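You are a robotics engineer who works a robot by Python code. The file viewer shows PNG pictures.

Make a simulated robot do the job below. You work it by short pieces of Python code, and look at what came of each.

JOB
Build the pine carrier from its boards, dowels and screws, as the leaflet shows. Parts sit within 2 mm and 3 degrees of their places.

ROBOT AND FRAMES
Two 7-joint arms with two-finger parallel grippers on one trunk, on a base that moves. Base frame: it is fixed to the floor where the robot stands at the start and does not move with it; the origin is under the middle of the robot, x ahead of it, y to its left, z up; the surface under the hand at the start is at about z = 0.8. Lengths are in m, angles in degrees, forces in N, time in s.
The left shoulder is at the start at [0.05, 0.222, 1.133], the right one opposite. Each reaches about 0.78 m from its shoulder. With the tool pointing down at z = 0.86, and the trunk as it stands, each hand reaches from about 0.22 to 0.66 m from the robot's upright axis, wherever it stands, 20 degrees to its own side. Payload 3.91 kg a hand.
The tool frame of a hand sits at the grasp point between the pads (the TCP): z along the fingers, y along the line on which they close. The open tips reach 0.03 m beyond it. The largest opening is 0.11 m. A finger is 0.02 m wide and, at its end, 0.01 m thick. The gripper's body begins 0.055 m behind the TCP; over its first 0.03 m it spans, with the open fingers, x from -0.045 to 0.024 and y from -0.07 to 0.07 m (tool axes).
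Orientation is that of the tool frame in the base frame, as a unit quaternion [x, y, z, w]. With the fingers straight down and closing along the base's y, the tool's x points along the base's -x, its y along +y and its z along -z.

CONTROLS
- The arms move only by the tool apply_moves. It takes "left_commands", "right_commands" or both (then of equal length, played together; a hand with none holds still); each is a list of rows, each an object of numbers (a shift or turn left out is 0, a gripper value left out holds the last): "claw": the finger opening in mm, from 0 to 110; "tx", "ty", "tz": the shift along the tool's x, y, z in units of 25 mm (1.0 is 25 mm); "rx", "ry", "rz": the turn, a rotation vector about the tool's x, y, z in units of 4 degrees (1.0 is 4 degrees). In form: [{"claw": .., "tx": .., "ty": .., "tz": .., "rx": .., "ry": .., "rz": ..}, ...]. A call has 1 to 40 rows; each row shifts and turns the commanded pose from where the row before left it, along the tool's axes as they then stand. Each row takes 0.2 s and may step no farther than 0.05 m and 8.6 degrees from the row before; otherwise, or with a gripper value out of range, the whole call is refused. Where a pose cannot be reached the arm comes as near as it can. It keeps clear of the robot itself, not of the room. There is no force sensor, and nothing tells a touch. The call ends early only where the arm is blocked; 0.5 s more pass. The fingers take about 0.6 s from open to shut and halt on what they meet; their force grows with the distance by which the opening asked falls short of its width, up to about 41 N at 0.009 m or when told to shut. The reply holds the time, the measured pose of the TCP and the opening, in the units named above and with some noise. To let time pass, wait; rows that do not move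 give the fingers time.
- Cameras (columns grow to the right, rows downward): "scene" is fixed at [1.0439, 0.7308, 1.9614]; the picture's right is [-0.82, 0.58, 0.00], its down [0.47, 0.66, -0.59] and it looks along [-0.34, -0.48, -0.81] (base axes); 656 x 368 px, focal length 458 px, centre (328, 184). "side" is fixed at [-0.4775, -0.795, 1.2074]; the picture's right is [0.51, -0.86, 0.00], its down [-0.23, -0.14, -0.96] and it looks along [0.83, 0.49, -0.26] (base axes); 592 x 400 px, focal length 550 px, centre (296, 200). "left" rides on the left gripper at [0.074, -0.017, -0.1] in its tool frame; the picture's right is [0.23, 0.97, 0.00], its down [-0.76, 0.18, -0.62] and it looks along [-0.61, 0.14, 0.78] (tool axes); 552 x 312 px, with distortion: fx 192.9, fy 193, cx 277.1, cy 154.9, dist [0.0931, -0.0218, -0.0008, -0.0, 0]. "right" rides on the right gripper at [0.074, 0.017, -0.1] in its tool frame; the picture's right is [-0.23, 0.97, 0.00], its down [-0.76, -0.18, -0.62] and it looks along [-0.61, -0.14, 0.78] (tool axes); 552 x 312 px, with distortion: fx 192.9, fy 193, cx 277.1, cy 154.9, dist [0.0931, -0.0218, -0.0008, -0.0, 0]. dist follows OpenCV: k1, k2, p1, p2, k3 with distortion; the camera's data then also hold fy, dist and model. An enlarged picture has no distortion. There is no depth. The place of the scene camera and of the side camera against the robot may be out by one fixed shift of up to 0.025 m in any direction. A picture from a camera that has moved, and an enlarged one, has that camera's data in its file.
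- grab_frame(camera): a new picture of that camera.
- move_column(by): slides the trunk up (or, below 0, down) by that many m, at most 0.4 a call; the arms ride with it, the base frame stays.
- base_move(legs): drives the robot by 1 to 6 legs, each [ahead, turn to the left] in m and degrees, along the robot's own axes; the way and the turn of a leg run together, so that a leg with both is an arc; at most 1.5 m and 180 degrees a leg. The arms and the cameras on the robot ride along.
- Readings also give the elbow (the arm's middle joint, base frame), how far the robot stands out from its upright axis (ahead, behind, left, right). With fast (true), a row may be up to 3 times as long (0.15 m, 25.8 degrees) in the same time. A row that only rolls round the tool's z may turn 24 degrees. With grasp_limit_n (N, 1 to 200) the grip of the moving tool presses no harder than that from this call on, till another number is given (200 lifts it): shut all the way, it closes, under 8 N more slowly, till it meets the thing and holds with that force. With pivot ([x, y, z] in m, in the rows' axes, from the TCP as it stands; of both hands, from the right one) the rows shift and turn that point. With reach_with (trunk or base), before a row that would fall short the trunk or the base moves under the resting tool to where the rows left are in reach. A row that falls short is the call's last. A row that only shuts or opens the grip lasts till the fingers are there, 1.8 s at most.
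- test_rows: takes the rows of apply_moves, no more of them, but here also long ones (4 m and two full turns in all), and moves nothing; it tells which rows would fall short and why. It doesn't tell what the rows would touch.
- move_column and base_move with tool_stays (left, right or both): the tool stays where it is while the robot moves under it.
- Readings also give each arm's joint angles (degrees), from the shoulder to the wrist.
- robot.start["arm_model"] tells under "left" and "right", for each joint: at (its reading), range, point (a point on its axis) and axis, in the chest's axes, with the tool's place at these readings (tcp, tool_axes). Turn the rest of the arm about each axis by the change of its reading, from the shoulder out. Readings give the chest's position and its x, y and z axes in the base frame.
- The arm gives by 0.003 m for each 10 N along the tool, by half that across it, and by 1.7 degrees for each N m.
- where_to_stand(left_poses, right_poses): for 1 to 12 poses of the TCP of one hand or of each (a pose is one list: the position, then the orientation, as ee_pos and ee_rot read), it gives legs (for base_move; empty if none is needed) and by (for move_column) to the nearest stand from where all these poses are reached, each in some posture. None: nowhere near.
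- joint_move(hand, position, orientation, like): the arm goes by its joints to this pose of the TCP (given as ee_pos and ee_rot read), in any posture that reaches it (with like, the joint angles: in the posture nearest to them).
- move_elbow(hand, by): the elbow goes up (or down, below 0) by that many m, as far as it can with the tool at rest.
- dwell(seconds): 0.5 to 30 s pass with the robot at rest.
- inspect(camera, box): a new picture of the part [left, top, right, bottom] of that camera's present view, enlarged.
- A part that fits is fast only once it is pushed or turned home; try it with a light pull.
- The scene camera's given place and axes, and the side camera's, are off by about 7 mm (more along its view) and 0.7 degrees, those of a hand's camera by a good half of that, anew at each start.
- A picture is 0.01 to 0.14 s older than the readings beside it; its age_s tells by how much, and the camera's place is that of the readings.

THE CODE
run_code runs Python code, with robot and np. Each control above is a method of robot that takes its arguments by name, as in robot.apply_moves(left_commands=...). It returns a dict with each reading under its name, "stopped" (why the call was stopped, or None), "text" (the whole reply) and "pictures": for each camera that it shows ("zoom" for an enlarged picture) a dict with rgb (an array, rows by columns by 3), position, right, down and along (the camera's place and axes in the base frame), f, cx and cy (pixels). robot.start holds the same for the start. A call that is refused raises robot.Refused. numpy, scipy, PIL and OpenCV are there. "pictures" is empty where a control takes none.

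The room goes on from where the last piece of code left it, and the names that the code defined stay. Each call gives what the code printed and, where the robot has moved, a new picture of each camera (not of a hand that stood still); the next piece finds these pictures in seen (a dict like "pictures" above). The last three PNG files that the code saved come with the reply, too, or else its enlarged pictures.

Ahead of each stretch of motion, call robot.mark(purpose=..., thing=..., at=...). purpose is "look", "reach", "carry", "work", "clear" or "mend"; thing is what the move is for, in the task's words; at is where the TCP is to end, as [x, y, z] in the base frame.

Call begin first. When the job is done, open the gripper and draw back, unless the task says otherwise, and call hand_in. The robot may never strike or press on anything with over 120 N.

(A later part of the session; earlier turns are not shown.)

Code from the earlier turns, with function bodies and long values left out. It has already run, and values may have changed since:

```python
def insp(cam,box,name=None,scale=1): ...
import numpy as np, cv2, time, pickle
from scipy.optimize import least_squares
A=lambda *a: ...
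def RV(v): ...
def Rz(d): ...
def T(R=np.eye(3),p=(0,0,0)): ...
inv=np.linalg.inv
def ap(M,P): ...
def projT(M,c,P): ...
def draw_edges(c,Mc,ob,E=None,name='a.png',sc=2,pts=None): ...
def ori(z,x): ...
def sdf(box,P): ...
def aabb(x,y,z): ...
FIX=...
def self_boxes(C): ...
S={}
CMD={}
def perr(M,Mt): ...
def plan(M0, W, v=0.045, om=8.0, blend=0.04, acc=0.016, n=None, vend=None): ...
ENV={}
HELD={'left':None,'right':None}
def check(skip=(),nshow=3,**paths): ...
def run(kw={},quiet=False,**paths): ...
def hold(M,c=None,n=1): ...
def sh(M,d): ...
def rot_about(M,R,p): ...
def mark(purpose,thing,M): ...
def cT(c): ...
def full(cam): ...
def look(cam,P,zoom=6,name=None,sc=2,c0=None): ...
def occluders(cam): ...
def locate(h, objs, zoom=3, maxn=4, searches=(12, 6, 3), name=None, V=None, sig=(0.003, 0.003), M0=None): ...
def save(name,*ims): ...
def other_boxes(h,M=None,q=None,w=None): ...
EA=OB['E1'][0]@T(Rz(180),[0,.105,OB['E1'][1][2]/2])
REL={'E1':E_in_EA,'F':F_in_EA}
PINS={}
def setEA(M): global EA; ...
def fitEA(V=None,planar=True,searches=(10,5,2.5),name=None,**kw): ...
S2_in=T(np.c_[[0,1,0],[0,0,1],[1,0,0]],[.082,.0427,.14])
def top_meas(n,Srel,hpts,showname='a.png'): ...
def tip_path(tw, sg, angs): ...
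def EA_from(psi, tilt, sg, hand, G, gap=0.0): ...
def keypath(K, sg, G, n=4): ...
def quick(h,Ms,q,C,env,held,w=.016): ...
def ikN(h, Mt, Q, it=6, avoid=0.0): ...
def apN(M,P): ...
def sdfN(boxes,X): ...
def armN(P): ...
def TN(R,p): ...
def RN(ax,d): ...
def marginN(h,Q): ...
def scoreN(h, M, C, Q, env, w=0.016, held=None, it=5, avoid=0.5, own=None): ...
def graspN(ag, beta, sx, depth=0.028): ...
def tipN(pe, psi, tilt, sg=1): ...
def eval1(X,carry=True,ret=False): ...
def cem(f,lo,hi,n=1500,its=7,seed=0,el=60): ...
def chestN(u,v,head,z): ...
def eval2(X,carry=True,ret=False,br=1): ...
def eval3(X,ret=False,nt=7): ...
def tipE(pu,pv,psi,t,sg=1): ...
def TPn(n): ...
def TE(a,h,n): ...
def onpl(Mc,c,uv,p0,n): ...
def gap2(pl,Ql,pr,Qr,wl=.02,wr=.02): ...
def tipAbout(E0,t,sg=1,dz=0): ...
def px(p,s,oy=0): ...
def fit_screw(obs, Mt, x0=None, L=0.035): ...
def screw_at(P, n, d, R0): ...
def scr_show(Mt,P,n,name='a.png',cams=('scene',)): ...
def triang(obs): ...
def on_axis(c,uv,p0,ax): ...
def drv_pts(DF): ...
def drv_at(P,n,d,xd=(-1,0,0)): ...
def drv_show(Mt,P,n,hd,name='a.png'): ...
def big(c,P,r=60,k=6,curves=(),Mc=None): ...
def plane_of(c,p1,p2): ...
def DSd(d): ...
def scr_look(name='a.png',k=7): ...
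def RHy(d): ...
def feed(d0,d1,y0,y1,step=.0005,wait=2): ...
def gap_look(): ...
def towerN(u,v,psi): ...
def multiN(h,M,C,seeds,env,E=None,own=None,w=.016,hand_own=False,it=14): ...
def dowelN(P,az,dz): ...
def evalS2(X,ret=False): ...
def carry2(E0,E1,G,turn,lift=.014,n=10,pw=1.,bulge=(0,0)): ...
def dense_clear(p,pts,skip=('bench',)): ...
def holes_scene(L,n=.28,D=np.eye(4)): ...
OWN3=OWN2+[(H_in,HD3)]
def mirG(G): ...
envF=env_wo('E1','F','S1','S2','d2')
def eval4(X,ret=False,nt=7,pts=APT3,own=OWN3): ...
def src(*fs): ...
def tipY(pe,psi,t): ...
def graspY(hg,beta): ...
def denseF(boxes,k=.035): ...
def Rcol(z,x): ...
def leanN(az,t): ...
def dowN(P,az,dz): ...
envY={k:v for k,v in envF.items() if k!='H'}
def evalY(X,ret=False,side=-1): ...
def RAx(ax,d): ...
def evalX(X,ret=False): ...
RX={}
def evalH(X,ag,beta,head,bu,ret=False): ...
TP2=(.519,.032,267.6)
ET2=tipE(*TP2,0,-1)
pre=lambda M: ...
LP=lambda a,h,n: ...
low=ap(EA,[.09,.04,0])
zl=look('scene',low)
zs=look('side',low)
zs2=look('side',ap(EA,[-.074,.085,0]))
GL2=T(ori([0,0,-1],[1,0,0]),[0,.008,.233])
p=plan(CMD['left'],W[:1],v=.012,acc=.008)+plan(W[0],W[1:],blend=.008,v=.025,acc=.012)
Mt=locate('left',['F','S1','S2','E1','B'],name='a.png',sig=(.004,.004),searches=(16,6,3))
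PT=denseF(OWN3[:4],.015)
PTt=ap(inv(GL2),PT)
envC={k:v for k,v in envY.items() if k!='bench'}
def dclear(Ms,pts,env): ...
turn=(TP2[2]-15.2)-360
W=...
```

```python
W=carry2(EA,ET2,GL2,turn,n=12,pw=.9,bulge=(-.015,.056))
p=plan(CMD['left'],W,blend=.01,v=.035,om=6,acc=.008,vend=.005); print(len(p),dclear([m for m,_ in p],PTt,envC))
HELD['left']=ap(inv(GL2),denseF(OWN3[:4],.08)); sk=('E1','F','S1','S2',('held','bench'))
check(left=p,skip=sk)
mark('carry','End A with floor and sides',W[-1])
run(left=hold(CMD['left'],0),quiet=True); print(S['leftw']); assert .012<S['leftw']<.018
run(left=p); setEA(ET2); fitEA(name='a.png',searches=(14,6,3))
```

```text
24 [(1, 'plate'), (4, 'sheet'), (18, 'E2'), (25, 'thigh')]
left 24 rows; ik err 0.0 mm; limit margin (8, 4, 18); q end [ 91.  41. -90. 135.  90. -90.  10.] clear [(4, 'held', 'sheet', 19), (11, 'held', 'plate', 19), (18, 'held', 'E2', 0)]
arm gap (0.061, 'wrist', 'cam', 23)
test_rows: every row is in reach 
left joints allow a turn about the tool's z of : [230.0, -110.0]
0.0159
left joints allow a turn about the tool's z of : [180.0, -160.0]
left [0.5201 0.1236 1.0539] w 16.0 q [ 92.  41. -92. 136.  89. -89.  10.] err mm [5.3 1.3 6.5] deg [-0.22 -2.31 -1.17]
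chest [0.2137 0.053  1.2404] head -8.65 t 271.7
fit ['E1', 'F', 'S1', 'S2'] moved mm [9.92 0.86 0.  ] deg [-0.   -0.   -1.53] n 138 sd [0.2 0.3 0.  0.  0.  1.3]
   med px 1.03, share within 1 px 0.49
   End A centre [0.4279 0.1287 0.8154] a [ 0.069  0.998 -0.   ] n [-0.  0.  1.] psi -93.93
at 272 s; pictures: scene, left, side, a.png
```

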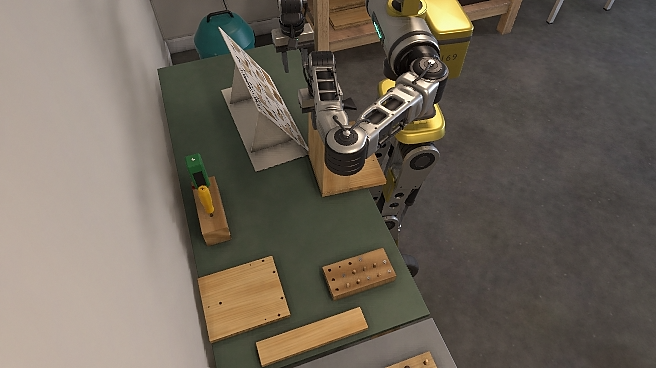

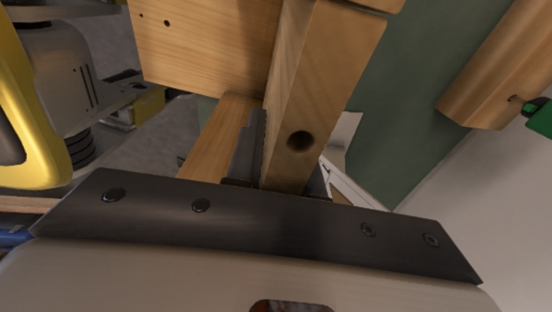

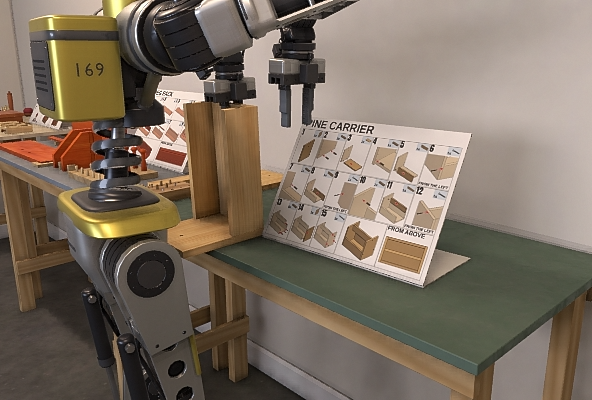

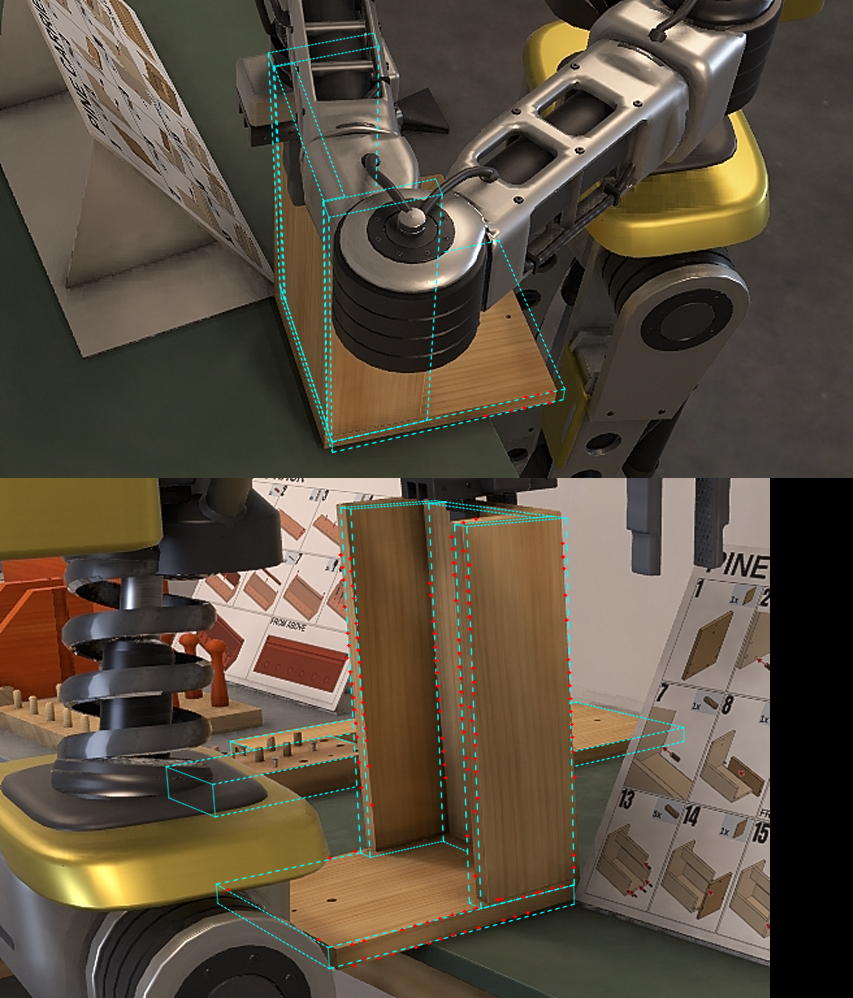

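```python
cn=ap(EA,[-.09,0,-.01]); print(cn)
zs=look('side',cn,6); zc=look('scene',cn,6)
c0=robot.start['pictures']['scene']['rgb']; c1=robot.grab_frame(camera='scene')['pictures']['scene']['rgb']
s0=robot.start['pictures']['side']['rgb']; s1=robot.grab_frame(camera='side')['pictures']['side']['rgb']
save('a.png',np.hstack([cv2.resize(zs['rgb'],None,fx=1.4,fy=1.4)[:515],cv2.resize(zc['rgb'],None,fx=1.4,fy=1.4)[:515]]),np.hstack([cv2.resize(c[15:190,200:340],None,fx=3.5,fy=3.5,interpolation=cv2.INTER_CUBIC) for c in (c0,c1)]),np.hstack([cv2.resize(c[100:300,240:490],None,fx=3,fy=3,interpolation=cv2.INTER_CUBIC) for c in (s0,s1)]))
```

```text
[0.5264 0.0317 0.8054]
at 272 s; pictures: a.png
```

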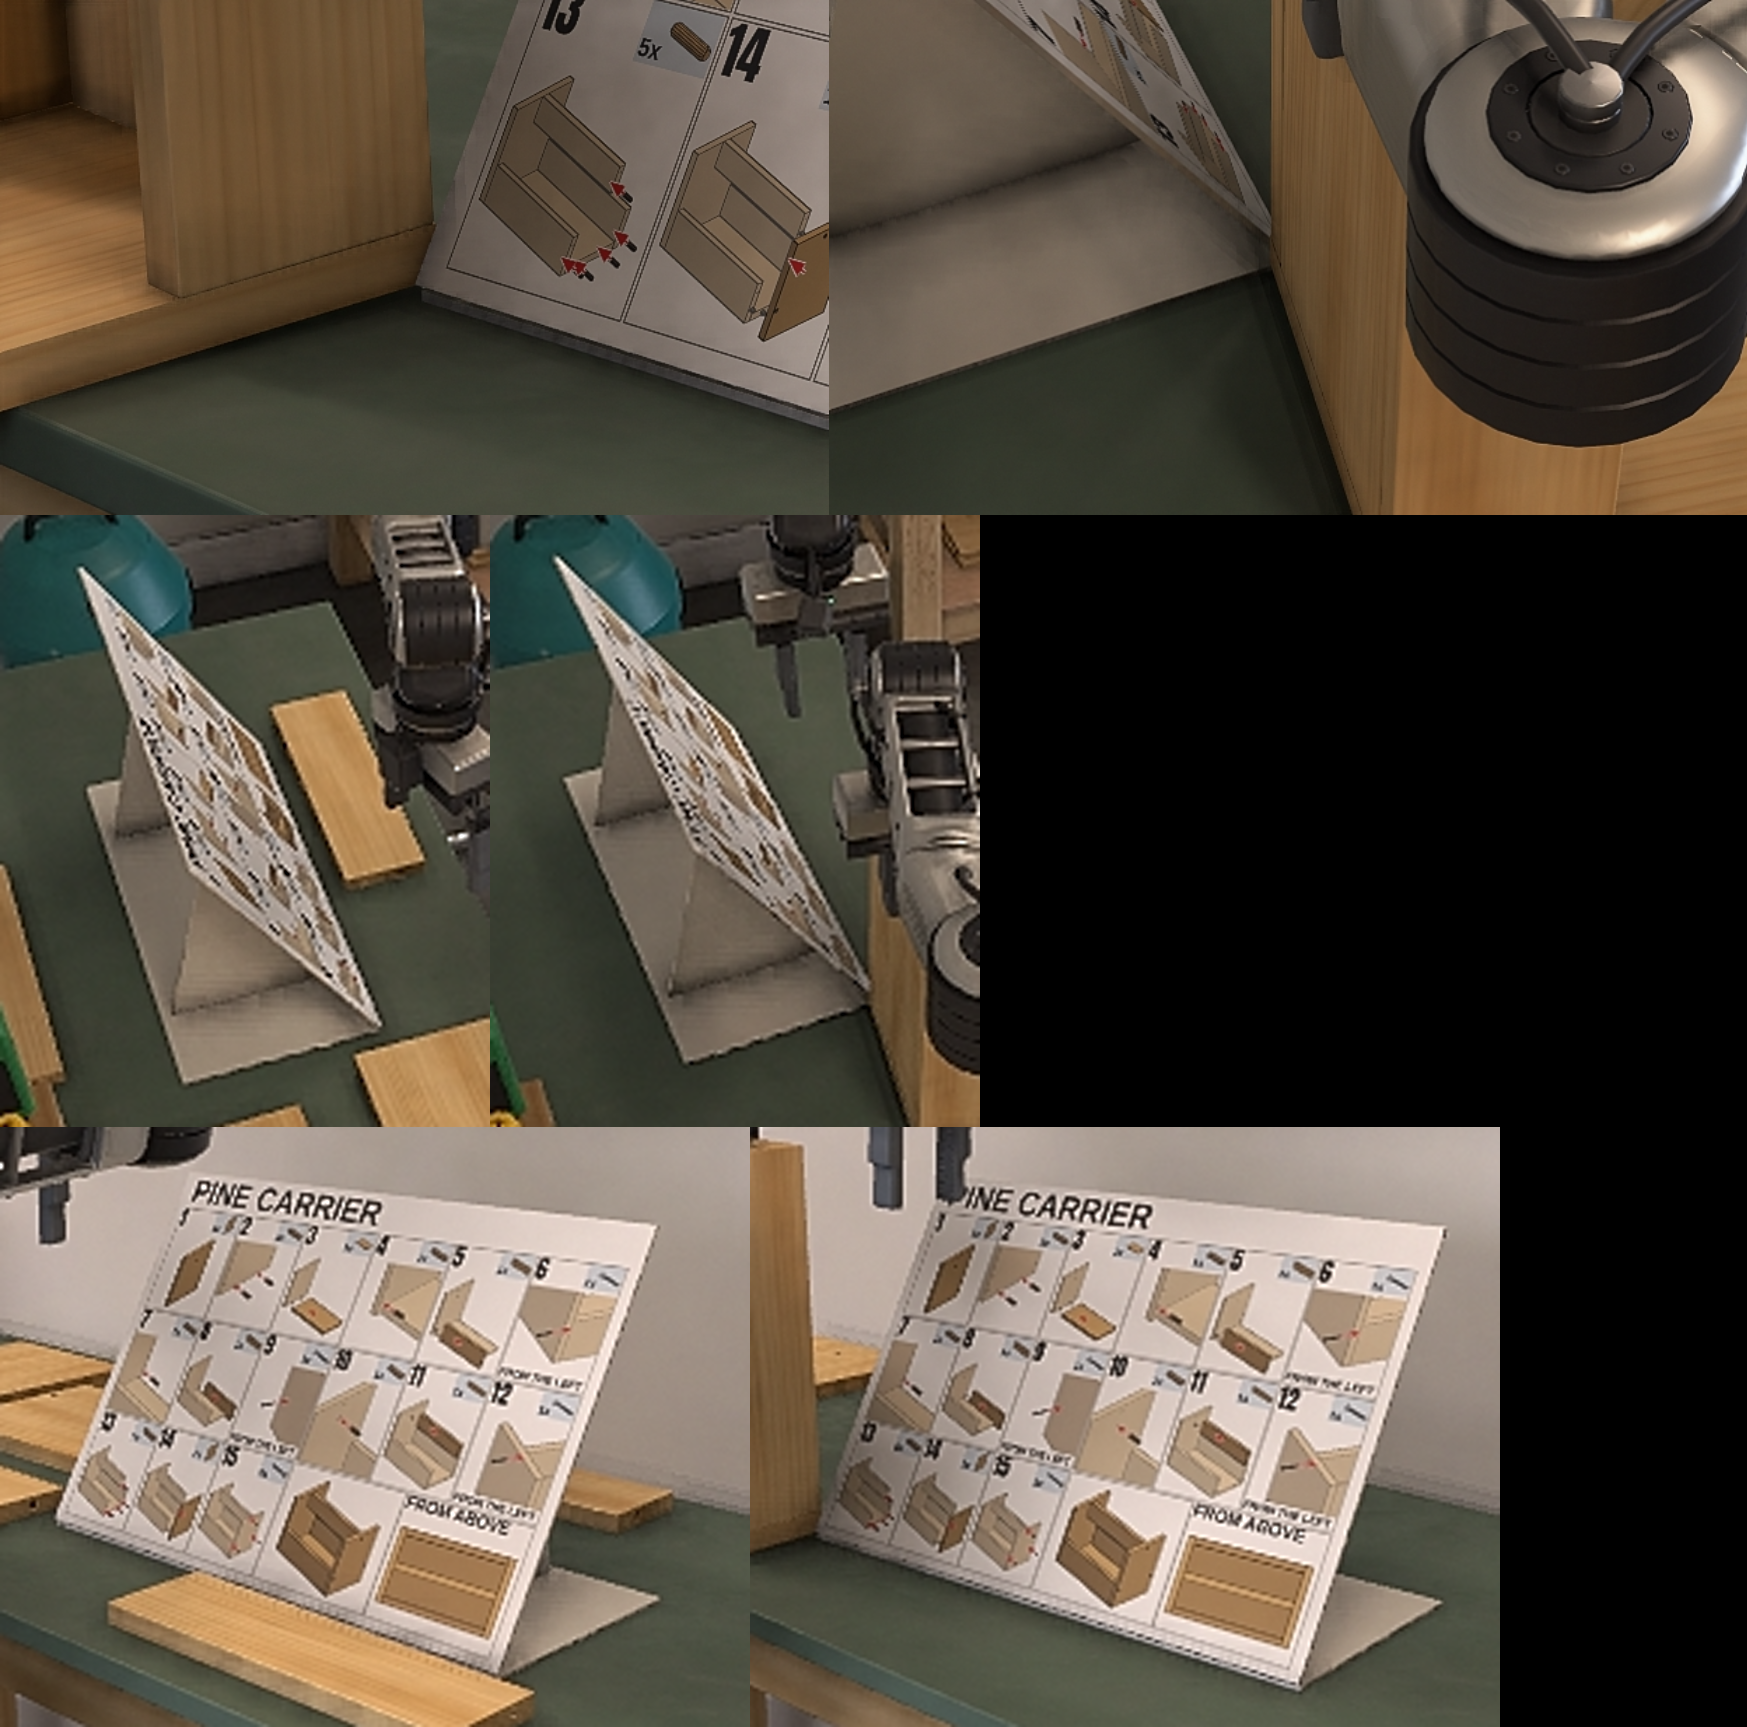

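```python
c=full('scene'); Mc=cT(c)
old=onpl(Mc,c,[[252.9,177.3],[225.1,93.3]],[0,0,.802],[0,0,1]); new=onpl(Mc,c,[[255.4,171.3],[221.4,89.6]],[0,0,.802],[0,0,1]); print(old,new,new-old)
a0,a1=[np.degrees(np.arctan2(*(x[0]-x[1])[1::-1])) for x in (old,new)]; print(a0,a1)
DST=T(Rz(a1-a0),new.mean(0)-Rz(a1-a0)@old.mean(0)); print('front-left',ap(DST,[.54,.058,.8]),'front-right',ap(DST,[.54,-.364,.8]))
setEA(S['left']@inv(GL2)); V=[look('side',ap(EA,[-.08,.05,.03]),4),look('side',ap(EA,[0,.05,.25]),4),look('scene',ap(EA,[.08,.1,.03]),5)]
for c_ in V: c_['occ']=occluders(c_['cam'])
fitEA(V,planar=False,name='a.png',searches=(14,6,3)); print('corners',ap(EA,[[-.09,0,-.0156],[.09,0,-.0156],[-.09,.125,-.0156],[.09,.125,-.0156]]).round(4))
```

```text
[[ 0.7297  0.0612  0.802 ]
 [ 0.7327 -0.3558  0.802 ]] [[ 0.7162  0.0401  0.802 ]
 [ 0.7416 -0.3803  0.802 ]] [[-0.0135 -0.0211  0.    ]
 [ 0.0089 -0.0245  0.    ]]
90.40591985119687 93.45500049090161
front-left [0.527  0.0247 0.8   ] front-right [ 0.5495 -0.3967  0.8   ]
fit ['E1', 'F', 'S1', 'S2'] moved mm [ 1.1  -2.13 -0.12] deg [ 0.31  0.02 -0.24] n 368 sd [0.1 0.1 0.1 0.5 0.4 0.3]
   med px 0.46, share within 1 px 0.73
   End A centre [0.4338 0.1273 0.8171] a [0.066 0.998 0.004] n [-0.04  -0.001  0.999] psi -93.81
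corners [[0.5332 0.0305 0.8053]
 [0.5451 0.2101 0.806 ]
 [0.4085 0.0388 0.8004]
 [0.4205 0.2184 0.801 ]]
at 272 s; pictures: a.png
```

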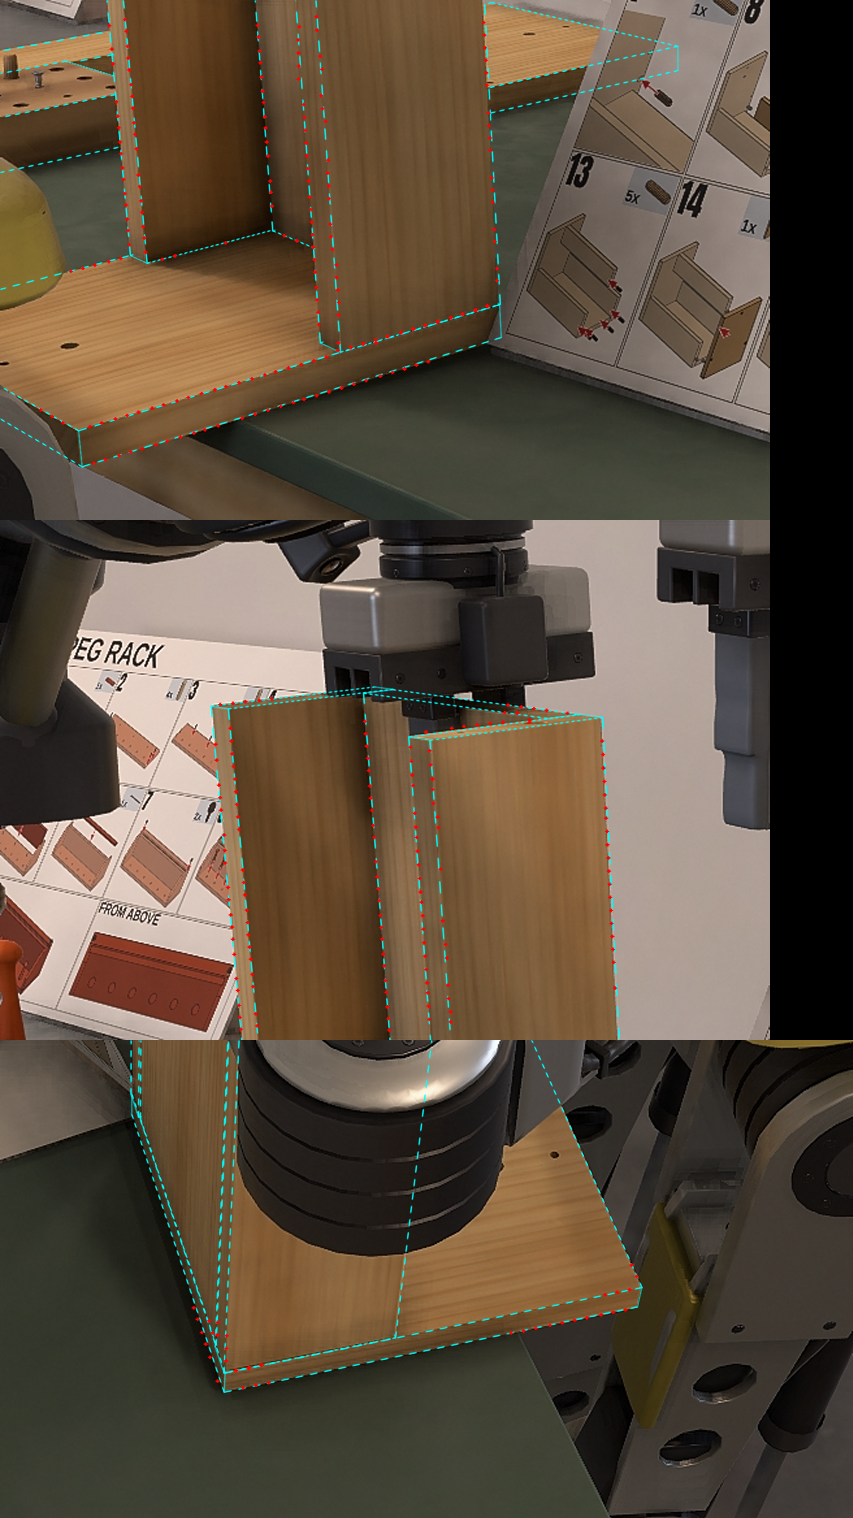

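```python
FIX0=dict(FIX)
for k in ('sheet','gusset','plate'): FIX[k]=(DST@FIX0[k][0],FIX0[k][1]); ENV[k]=FIX[k]
zc=look('scene',[.63,-.17,.9],2.1); zs=look('side',[.62,-.17,.93],2.2); st={k:FIX[k] for k in ('sheet','plate')}
save('a.png',draw_edges(zc,cT(zc),st,None,None,2.2),draw_edges(zs,cT(zs),st,None,None,2.2))
```

```text
at 272 s; pictures: a.png
```

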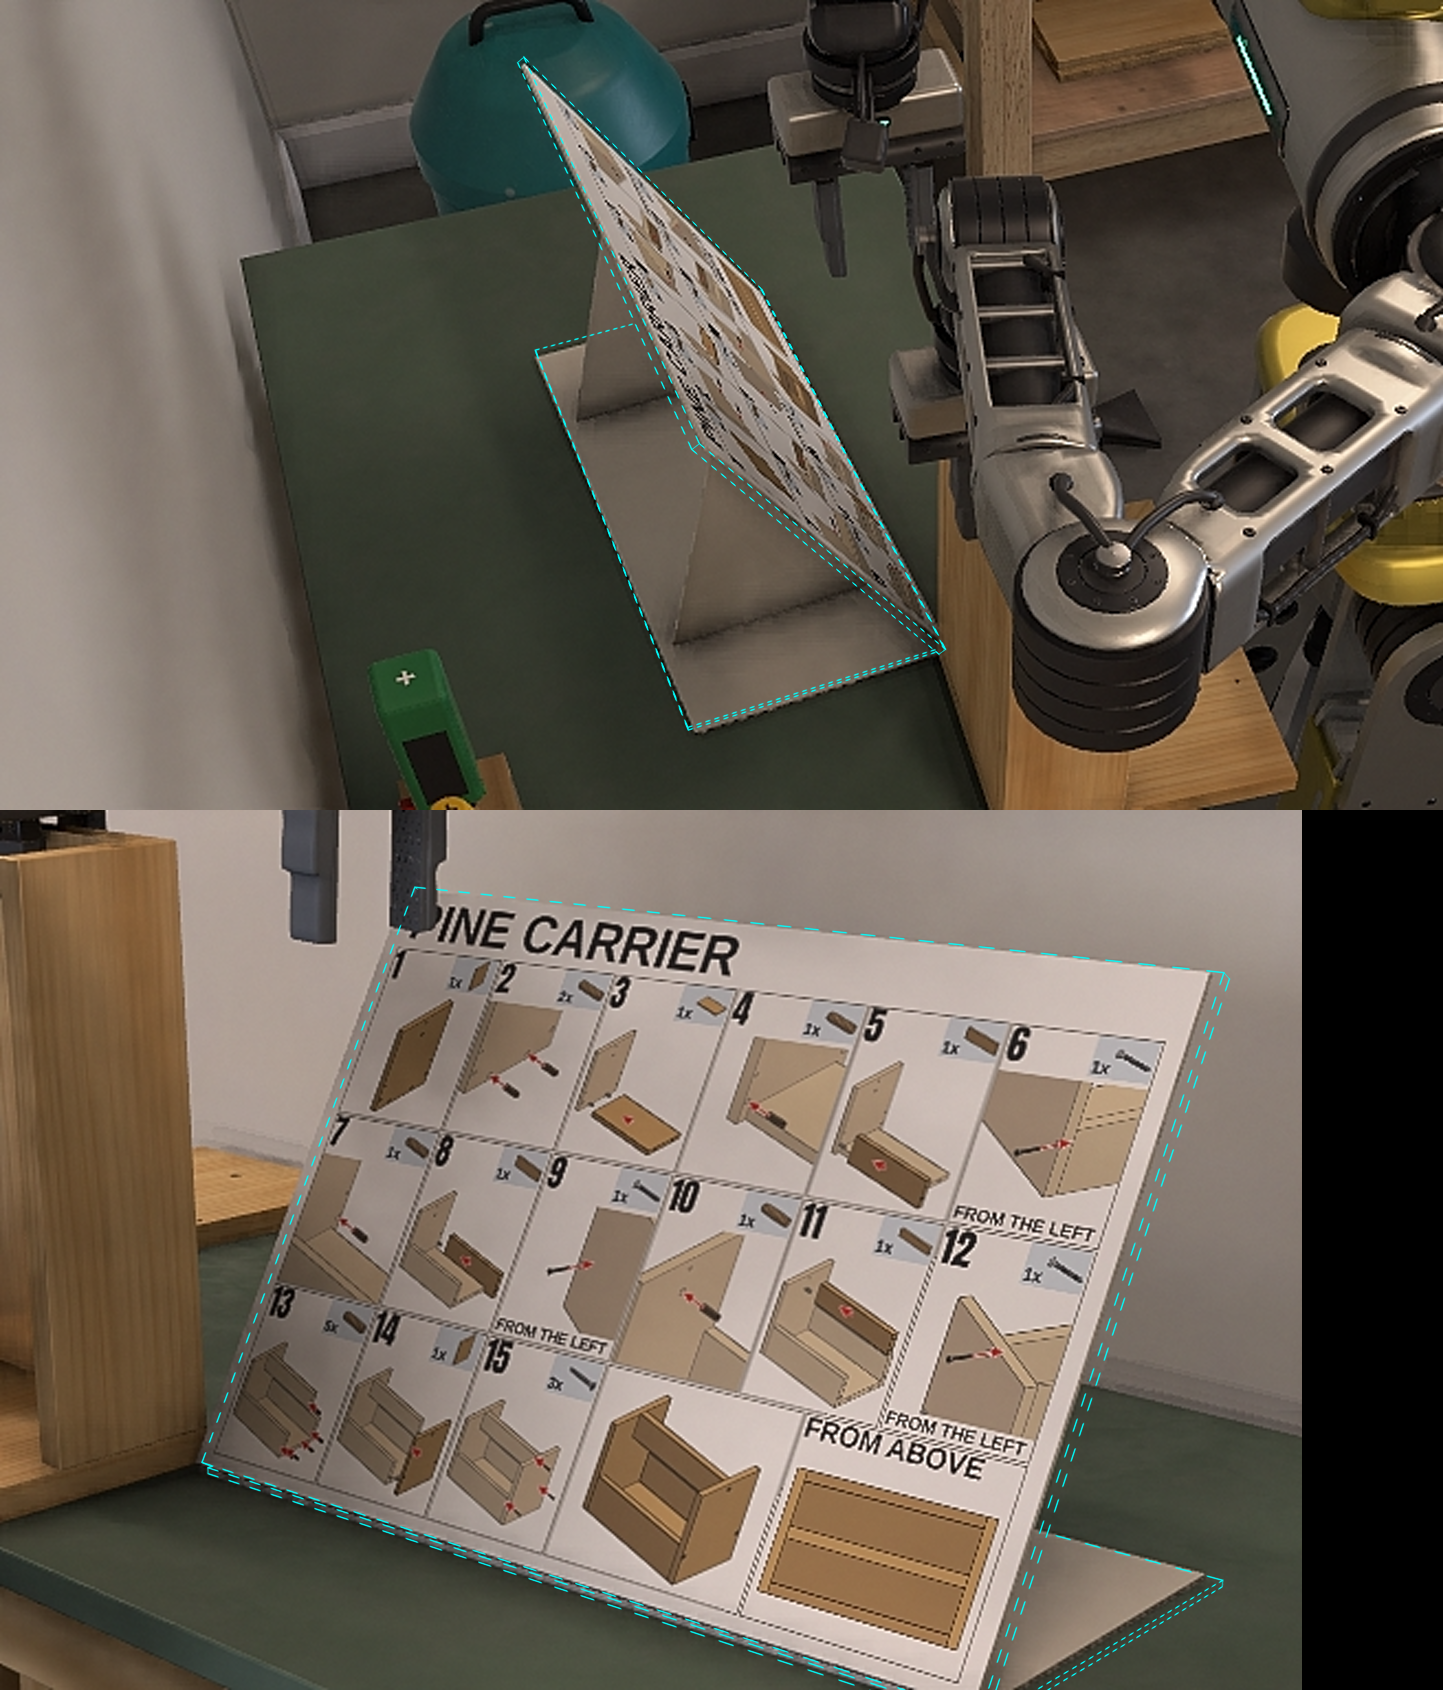

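```python
DST=sh(DST,[-.002,.004,0])
for k in ('sheet','gusset','plate'): FIX[k]=(DST@FIX0[k][0],FIX0[k][1]); ENV[k]=FIX[k]; envY[k]=FIX[k]; envF[k]=FIX[k]
M_,d_=aabb((.54,.733),(-.364,.060),(.70,.815)); envY['plate']=(DST@M_,d_); envF['plate']=envY['plate']; ENV['plate']=envY['plate']
envD={k:v for k,v in envY.items() if k!='driver'}
APTD3=denseF(OWN3,.04); APTD3=APTD3[(APTD3[:,1]<.02)|(APTD3[:,1]>.15)|(APTD3[:,0]<-.08)]; print(len(APTD3))
for key,bu in (('d',(.2129,.213)),('e',(.17,.213))):
    x,s=cem(evalX,[-.05,-15,.48,.0,258,-8.66,bu[0],170,0,-60],[-.01,15,.53,.12,280,-8.64,bu[1],190,30,40],n=300,its=8,el=30)
    print(x.round(3),round(s*1e3,1)); evalX(x[None],True); RX[key]=x
```

```text
251
[ -0.025  -6.002   0.514   0.061 263.718  -8.659   0.213 182.48   23.071  -6.834] 16.7
{'Rd': 16, 'Rm': 16, 'scr9': 38, 'drv9': 16, 'scr12': 22, 'drv12': 41, 'pick': 29} {'R0': [97, -13, -94, 91, -85, 78, 11], 'R18': [94, 14, -91, 119, -92, 65, 13], 'R36': [84, 44, -90, 134, -93, 48, -3], 'R54': [67, 69, -89, 133, -63, 33, -57], 'R72': [41, 75, -79, 115, -19, 46, -116], 'R90': [29, 63, -79, 86, -3, 73, -139], 'scr9': [59, 69, -120, 121, 19, 41, 107], 'drv9': [40, 90, -114, 123, 37, 54, 85], 'scr12': [-3, 57, -62, 111, -43, 56, -40], 'drv12': [-42, 75, -53, 109, 25, 61, 79], 'pick': [71, 23, -71, 64, 48, -73, 50]}
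[ -0.011  -0.125   0.503   0.037 267.699  -8.659   0.195 190.     25.602  -5.377] 22.3
{'Rd': 22, 'Rm': 22, 'scr9': 35, 'drv9': 23, 'scr12': 33, 'drv12': 34, 'pick': 22} {'R0': [97, -10, -96, 95, -83, 82, 8], 'R18': [94, 18, -92, 119, -88, 70, 5], 'R36': [84, 47, -89, 131, -86, 55, -16], 'R54': [68, 69, -87, 126, -61, 43, -62], 'R72': [48, 72, -82, 108, -26, 53, -110], 'R90': [36, 60, -81, 77, -9, 77, -134], 'scr9': [53, 66, -113, 123, 27, 34, 99], 'drv9': [34, 86, -112, 127, 47, 52, 72], 'scr12': [0, 53, -63, 114, -50, 48, -38], 'drv12': [13, 71, -119, 112, 47, 67, 55], 'pick': [72, 20, -71, 57, 49, -71, 46]}
at 272 s; pictures: none, as the robot has not moved
```

```python
TP2=(.511,.060,264.3); ET2=tipE(*TP2,0,-1); AG2,BE2=-.026,-5.; G2=mirG(graspN(A([AG2]),A([BE2]),-np.ones(1)))[0]
envC={k:v for k,v in envY.items() if k!='bench'}; envC['H']=ENV['H']; envC.update(other_boxes('left')); envC.update(self_boxes(S['C']))
def untilt(M,E,d): return rot_about(M,RV(E[:3,0]*np.radians(d)),M[:3,3])
Mf=ET2@GL2; print(perr(Mf,CMD['left']))
W=[untilt(sh(CMD['left'],[0,.004,.016]),ET2,.8),untilt(sh(Mf,[0,0,.015]),ET2,.8),untilt(sh(Mf,[0,0,.006]),ET2,.8),sh(Mf,[0,0,-.0005])]
p=plan(CMD['left'],W[:3],blend=.006,v=.012,acc=.005,vend=.003)+plan(W[2],W[3:],v=.004,acc=.004)
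cl=dclear([m for m,_ in p[4:]],PTt,envC); print(len(p),cl); assert cl[0][0]>=15
check(left=p,skip=sk)
mark('mend','End A with floor and sides',Mf); run(left=p)
setEA(S['left']@inv(GL2)); V=[look('side',ap(EA,[-.08,.05,.03]),4),look('side',ap(EA,[0,.05,.25]),4),look('scene',ap(EA,[.08,.1,.03]),5)]
for c_ in V: c_['occ']=occluders(c_['cam'])
fitEA(V,planar=False,name='a.png',searches=(14,6,3)); print('corners',ap(EA,[[-.09,0,-.0156],[.09,0,-.0156],[-.09,.125,-.0156],[.09,.125,-.0156]]).round(4))
```

```text
(array([-2.7975, 28.0935,  1.    ]), array([ 0. ,  0. , -3.3]))
9 [(23, 'thigh'), (24, 'pelvis'), (31, 'sheet'), (32, 'plate')]
left 9 rows; ik err 0.0 mm; limit margin (5, 4, 8); q end [ 91.  48. -92. 139.  90. -89.   4.] clear [(7, 'held', 'sheet', 0), (7, 'held', 'plate', 0), (23, 'held', 'thigh', 8)]
arm gap (0.063, 'wrist', 'cam', 0)
test_rows: every row is in reach 
left joints allow a turn about the tool's z of : [170.0, -160.0]
left [0.5186 0.1478 1.0594] w 15.8 q [ 92.  49. -90. 139.  89. -88.   5.] err mm [ 6.6 -2.6 11.5] deg [-2.13 -2.55  1.56]
chest [0.2126 0.05   1.2401] head -8.65 t 273.9
fit ['E1', 'F', 'S1', 'S2'] moved mm [ 2.92 -8.53  0.72] deg [-2.15  0.39  0.65] n 382 sd [0.1 0.1 0.1 0.5 0.4 0.3]
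   med px 0.51, share within 1 px 0.77
   End A centre [0.4346 0.1331 0.8233] a [ 0.061  0.996 -0.071] n [-0.039  0.074  0.997] psi -93.53
corners [[0.5344 0.0362 0.8187]
 [0.5455 0.2154 0.8059]
 [0.4097 0.0435 0.8133]
 [0.4208 0.2227 0.8005]]
at 274 s; pictures: scene, left, side, a.png
```

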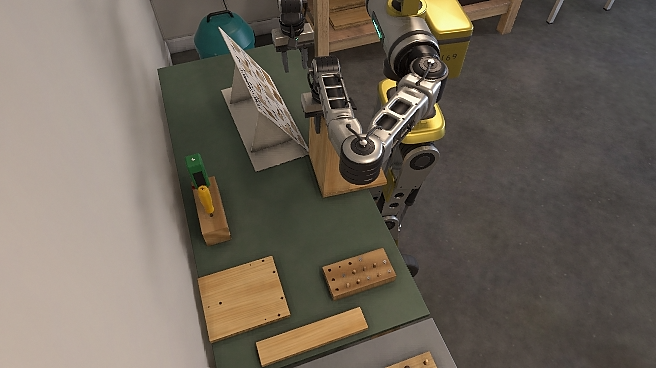

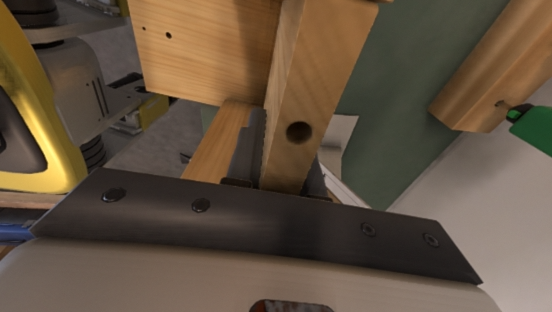

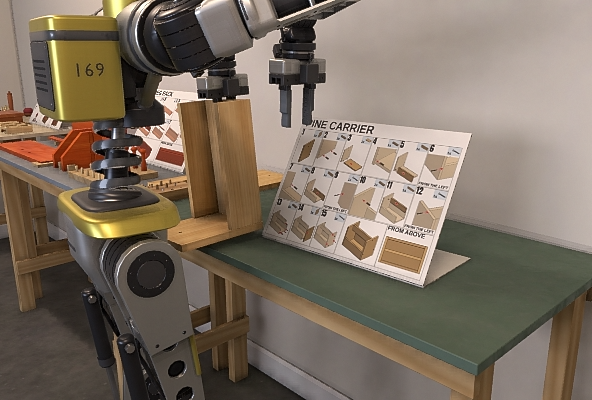

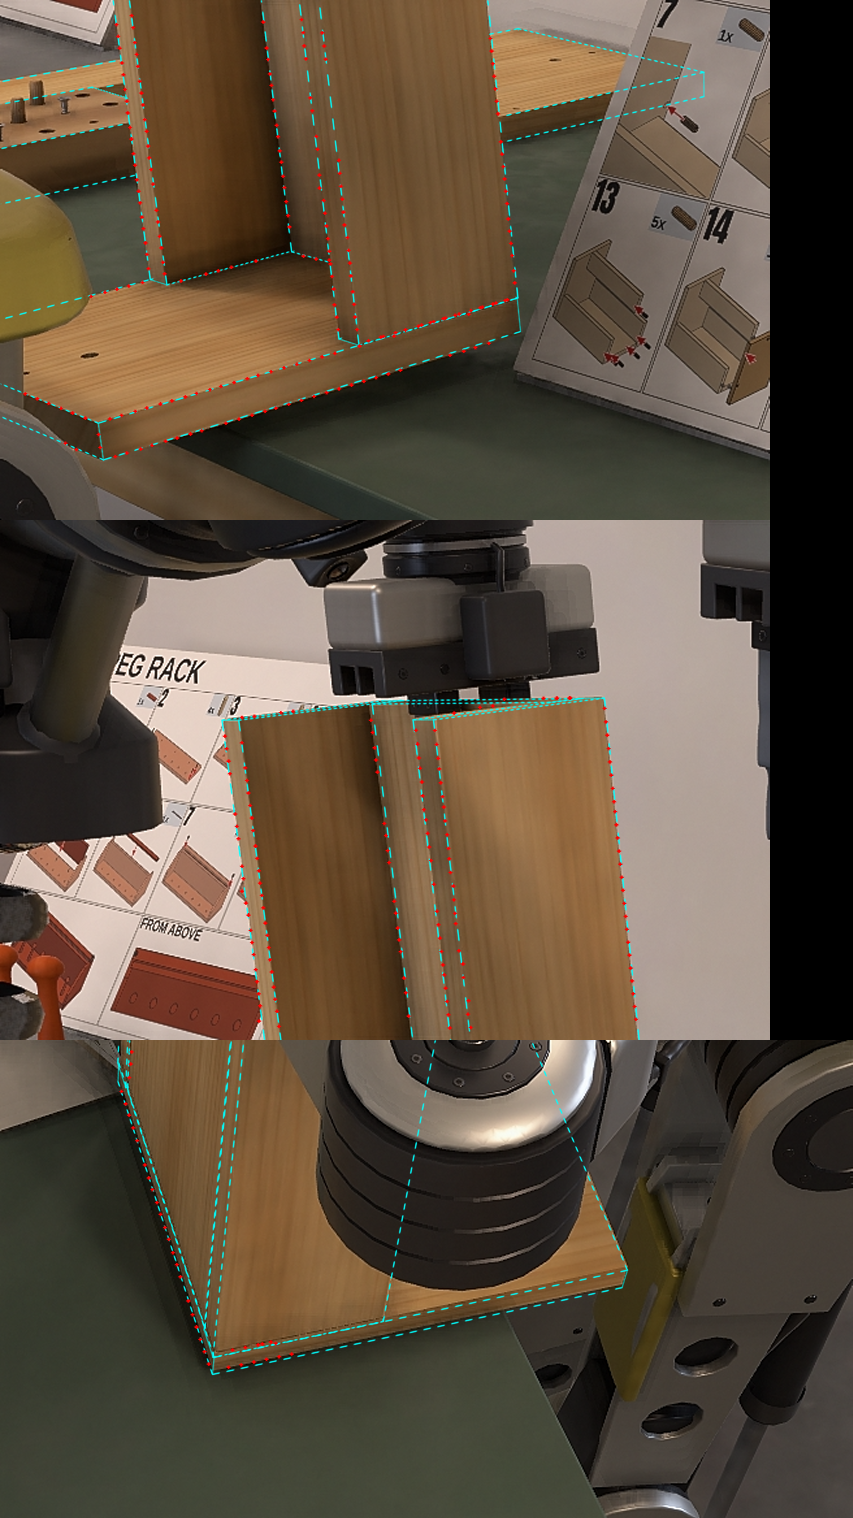

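```python
cs=ap(EA,[[.09,.21,-.008],[0,.21,-.008],[-.09,.21,-.008]]); print(cs, ap(inv(S['C']),cs))
zc=look('scene',cs[:2].mean(0),4); zl=dict(insp('left',[0,0,200,113])); pr=robot.grab_frame(camera='right')['pictures']['right']; zs=look('side',cs[2],4)
save('a.png',np.hstack([cv2.resize(zc['rgb'],None,fx=1.3,fy=1.3)[:468],cv2.resize(zl['rgb'],None,fx=1.5,fy=1.5)[:468]]),np.hstack([cv2.resize(zs['rgb'],None,fx=1.3,fy=1.3)[:468],cv2.resize(pr['rgb'],None,fx=1.5,fy=1.5)[:468]]))
```

```text
[[0.3357 0.2282 0.8044]
 [0.3302 0.1386 0.8108]
 [0.3247 0.049  0.8172]] [[ 0.095   0.1942 -0.4358]
 [ 0.103   0.1048 -0.4293]
 [ 0.111   0.0154 -0.4228]]
at 274 s; pictures: a.png
```

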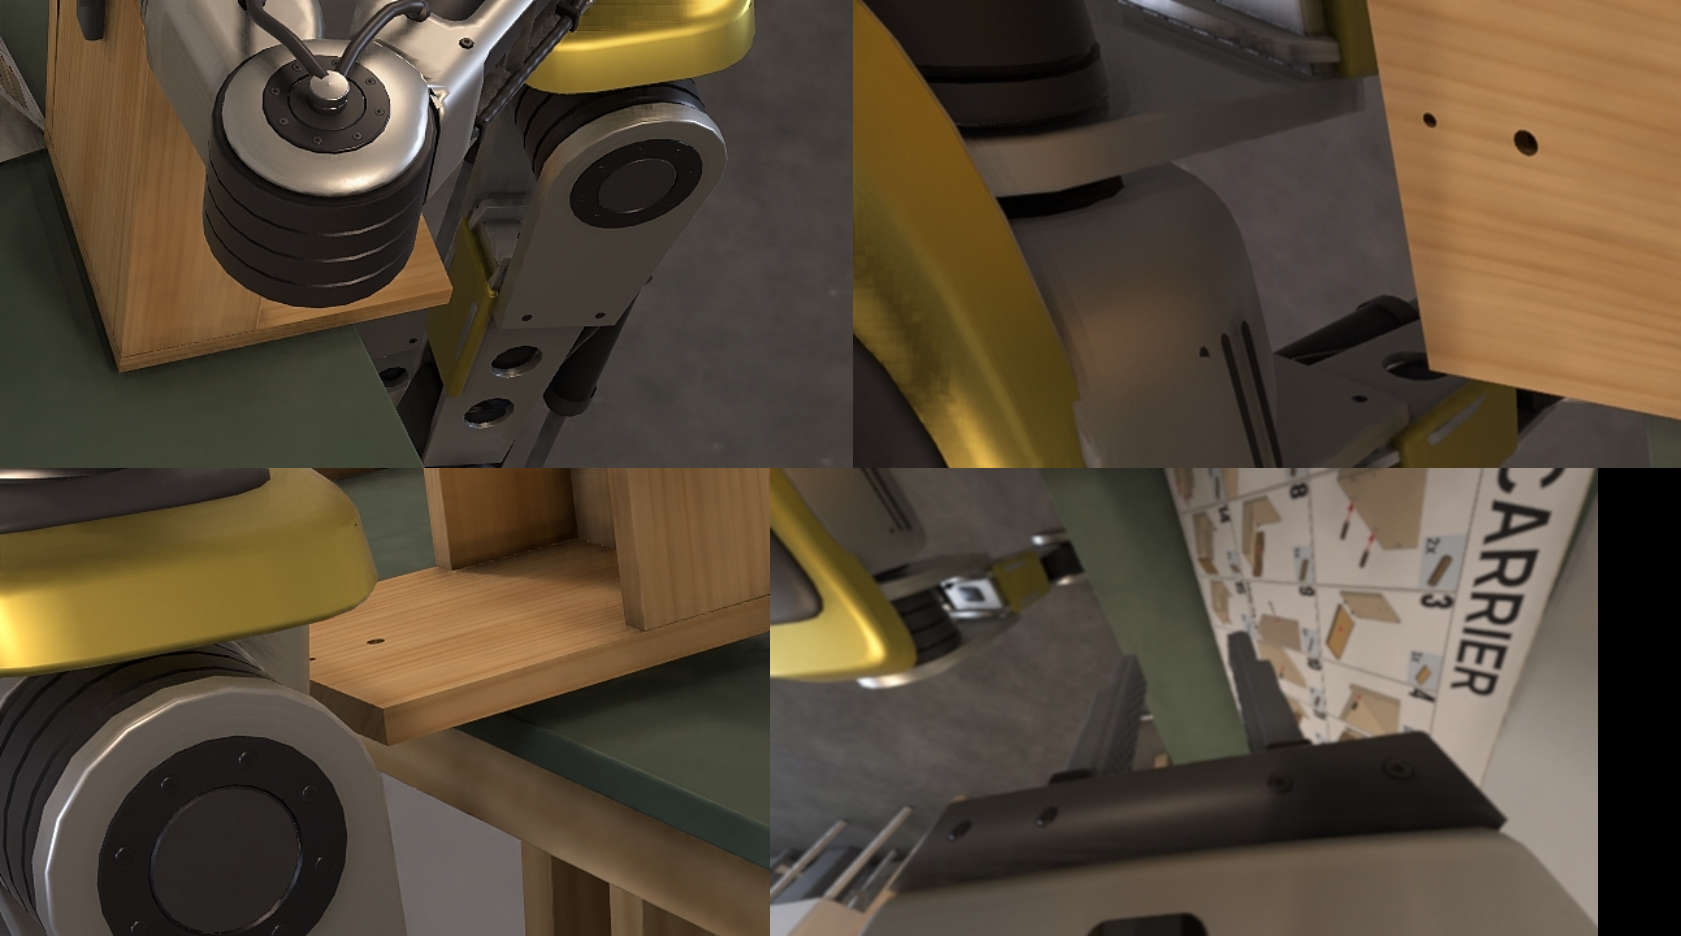

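```python
zc=look('scene',ap(S['C'],[0,.1,-.42]),4); zs=look('side',ap(S['C'],[0,-.1,-.42]),2.6); SB=self_boxes(S['C']); SB={k:SB[k] for k in ('pelvis','thigh','waist')}
save('a.png',draw_edges(zc,cT(zc),SB,None,None,2),draw_edges(zs,cT(zs),SB,None,None,2))
```

```text
at 274 s; pictures: a.png
```

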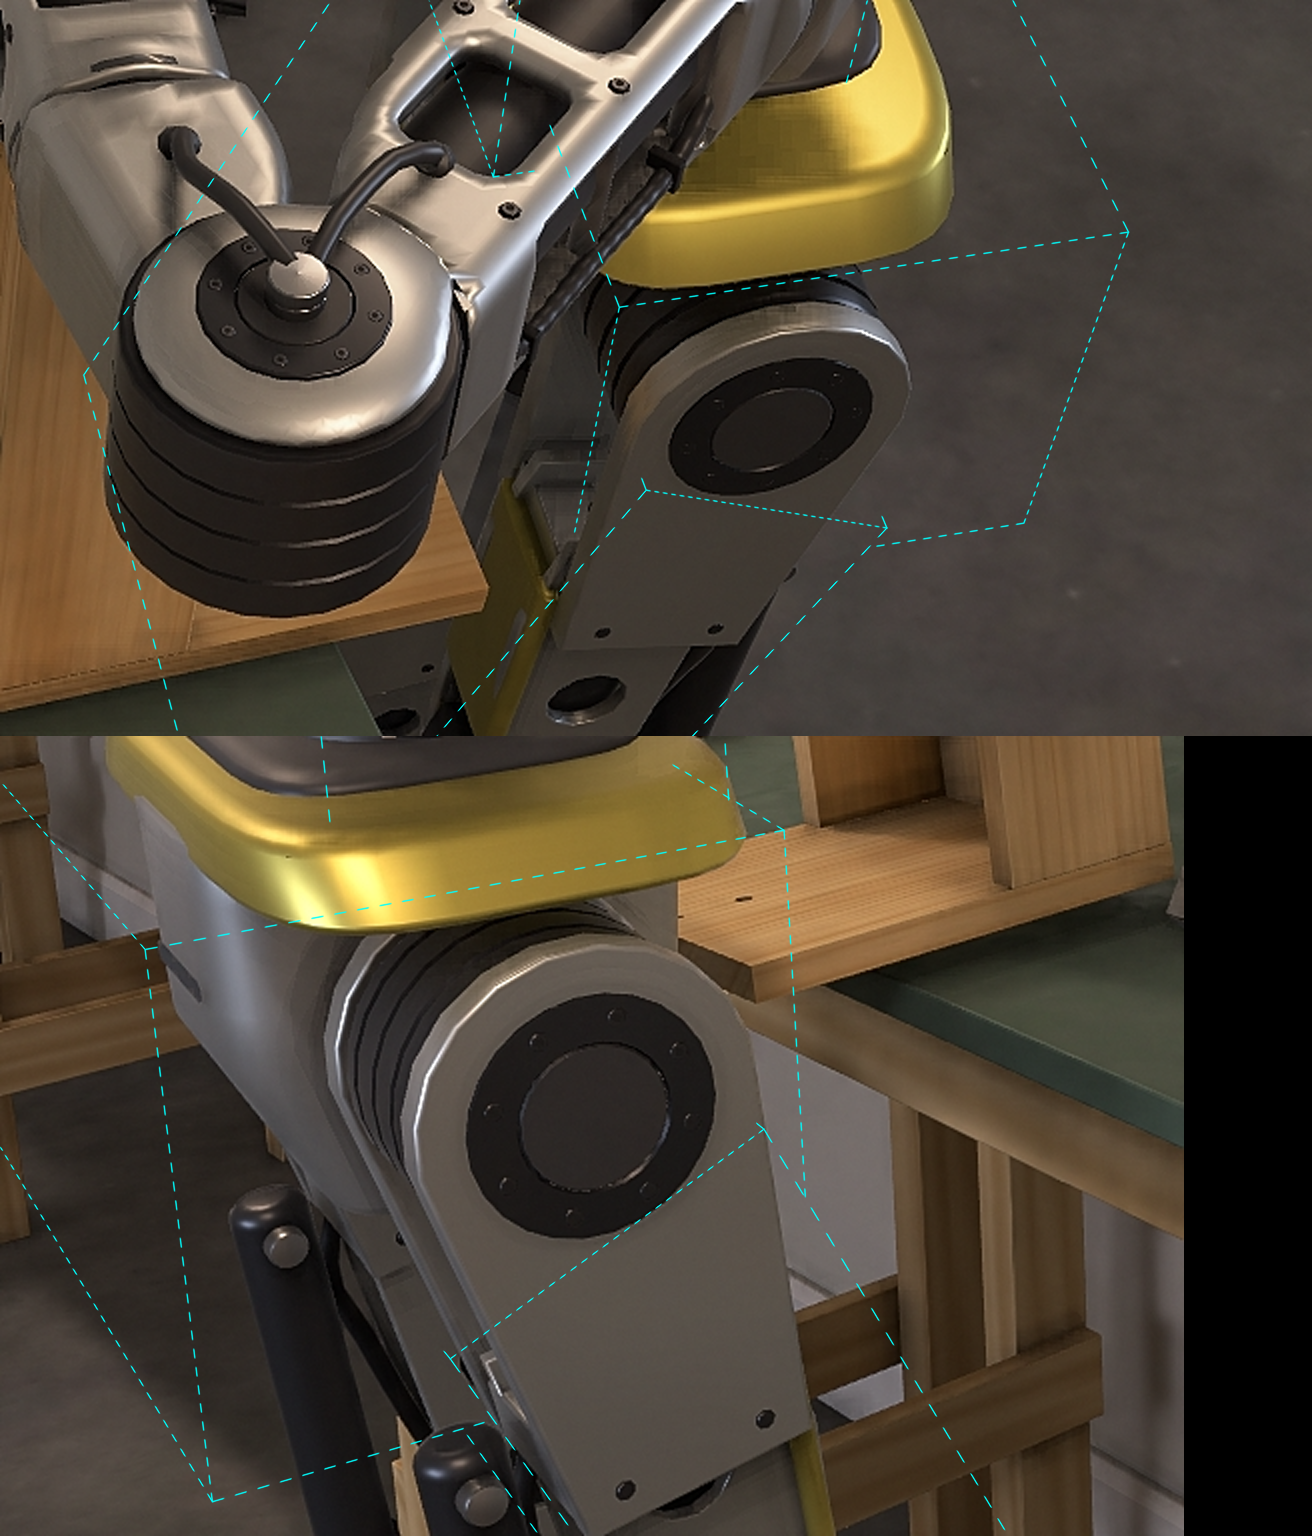

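```python
def sym(pc,ps):
    f=lambda x:np.r_[projT(cT(zc),zc,ap(S['C'],x))[0]-A(pc)/2,projT(cT(zs),zs,ap(S['C'],x*[1,-1,1]))[0]-(A(ps)-[0,736])/2]
    s=least_squares(f,A(0,.15,-.4)); return s.x.round(4),s.fun.round(1)
print('hip',sym((772,430),(594,1117))); print('screw front',sym((602,633),(765,1419))); print('screw back',sym((715,629),(625,1490)))
Ci=inv(S['C']); y=sym((772,430),(594,1117))[0][1]
print('thigh front edge',ap(Ci,onpl(cT(zs),zs,(A([[715,985],[750,1050],[775,1230],[805,1420]])-[0,736])/2,ap(S['C'],[0,-y,0]),S['C'][:3,1])).round(3))
print('flange',ap(Ci,onpl(cT(zs),zs,(A([[745,840],[700,875],[300,930]])-[0,736])/2,ap(S['C'],[0,-.135,0]),S['C'][:3,1])).round(3))
```

```text
hip (array([-0.0225,  0.1703, -0.3826]), array([ 0.3, -0.5,  0.4,  0.3]))
screw front (array([ 0.0296,  0.1681, -0.508 ]), array([ 0.1, -0.1,  0.1,  0.1]))
screw back (array([-0.0213,  0.168 , -0.5183]), array([ 0.1, -0.2,  0.1,  0.1]))
thigh front edge [[ 0.021 -0.17  -0.347]
 [ 0.032 -0.17  -0.372]
 [ 0.036 -0.17  -0.438]
 [ 0.043 -0.17  -0.512]]
flange [[ 0.049 -0.135 -0.311]
 [ 0.032 -0.135 -0.321]
 [-0.099 -0.135 -0.313]]
at 274 s; pictures: none, as the robot has not moved
```

```python
Gnow=inv(EA)@S['left']; print(Gnow.round(4))
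Mup=sh(CMD['left'],[0,0,.034]); mark('mend','End A with floor and sides',Mup)
run(left=plan(CMD['left'],[Mup],v=.012,acc=.006))
def refit(h,G,name='a.png',planar=False):
    setEA(S[h]@inv(G)); V=[look('side',ap(EA,[-.08,.05,.03]),4),look('side',ap(EA,[0,.05,.25]),4),look('scene',ap(EA,[.08,.1,.03]),5)]
    for c_ in V: c_['occ']=occluders(c_['cam'])
    fitEA(V,planar=planar,name=name,searches=(14,6,3)); print('corners',ap(EA,[[-.09,0,-.0156],[.09,0,-.0156],[-.09,.125,-.0156],[.09,.125,-.0156]]).round(4).tolist())
refit('left',Gnow)
```

```text
[[ 0.9992 -0.0132  0.0373  0.003 ]
 [-0.0131 -0.9999 -0.0039  0.012 ]
 [ 0.0373  0.0034 -0.9993  0.2331]
 [ 0.      0.      0.      1.    ]]
left joints allow a turn about the tool's z of : [170.0, -170.0]
left [0.5132 0.1507 1.083 ] w 15.8 q [ 95.  50. -87. 141.  94. -91.   5.] err mm [1.3 0.4 1.1] deg [-2.03 -3.68 -0.03]
chest [0.2132 0.0517 1.2409] head -8.65 t 275.0
fit ['E1', 'F', 'S1', 'S2'] moved mm [-2.5   0.48 -0.92] deg [-0.12 -1.12 -0.44] n 397 sd [0.  0.1 0.1 0.6 0.4 0.3]
   med px 0.47, share within 1 px 0.71
   End A centre [0.4333 0.1395 0.8434] a [ 0.099  0.993 -0.067] n [-0.076  0.075  0.994] psi -95.68
corners [[0.5298, 0.0392, 0.8426], [0.5476, 0.2179, 0.8305], [0.4057, 0.0509, 0.8323], [0.4235, 0.2296, 0.8202]]
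at 275 s; pictures: scene, left, side, a.png
```

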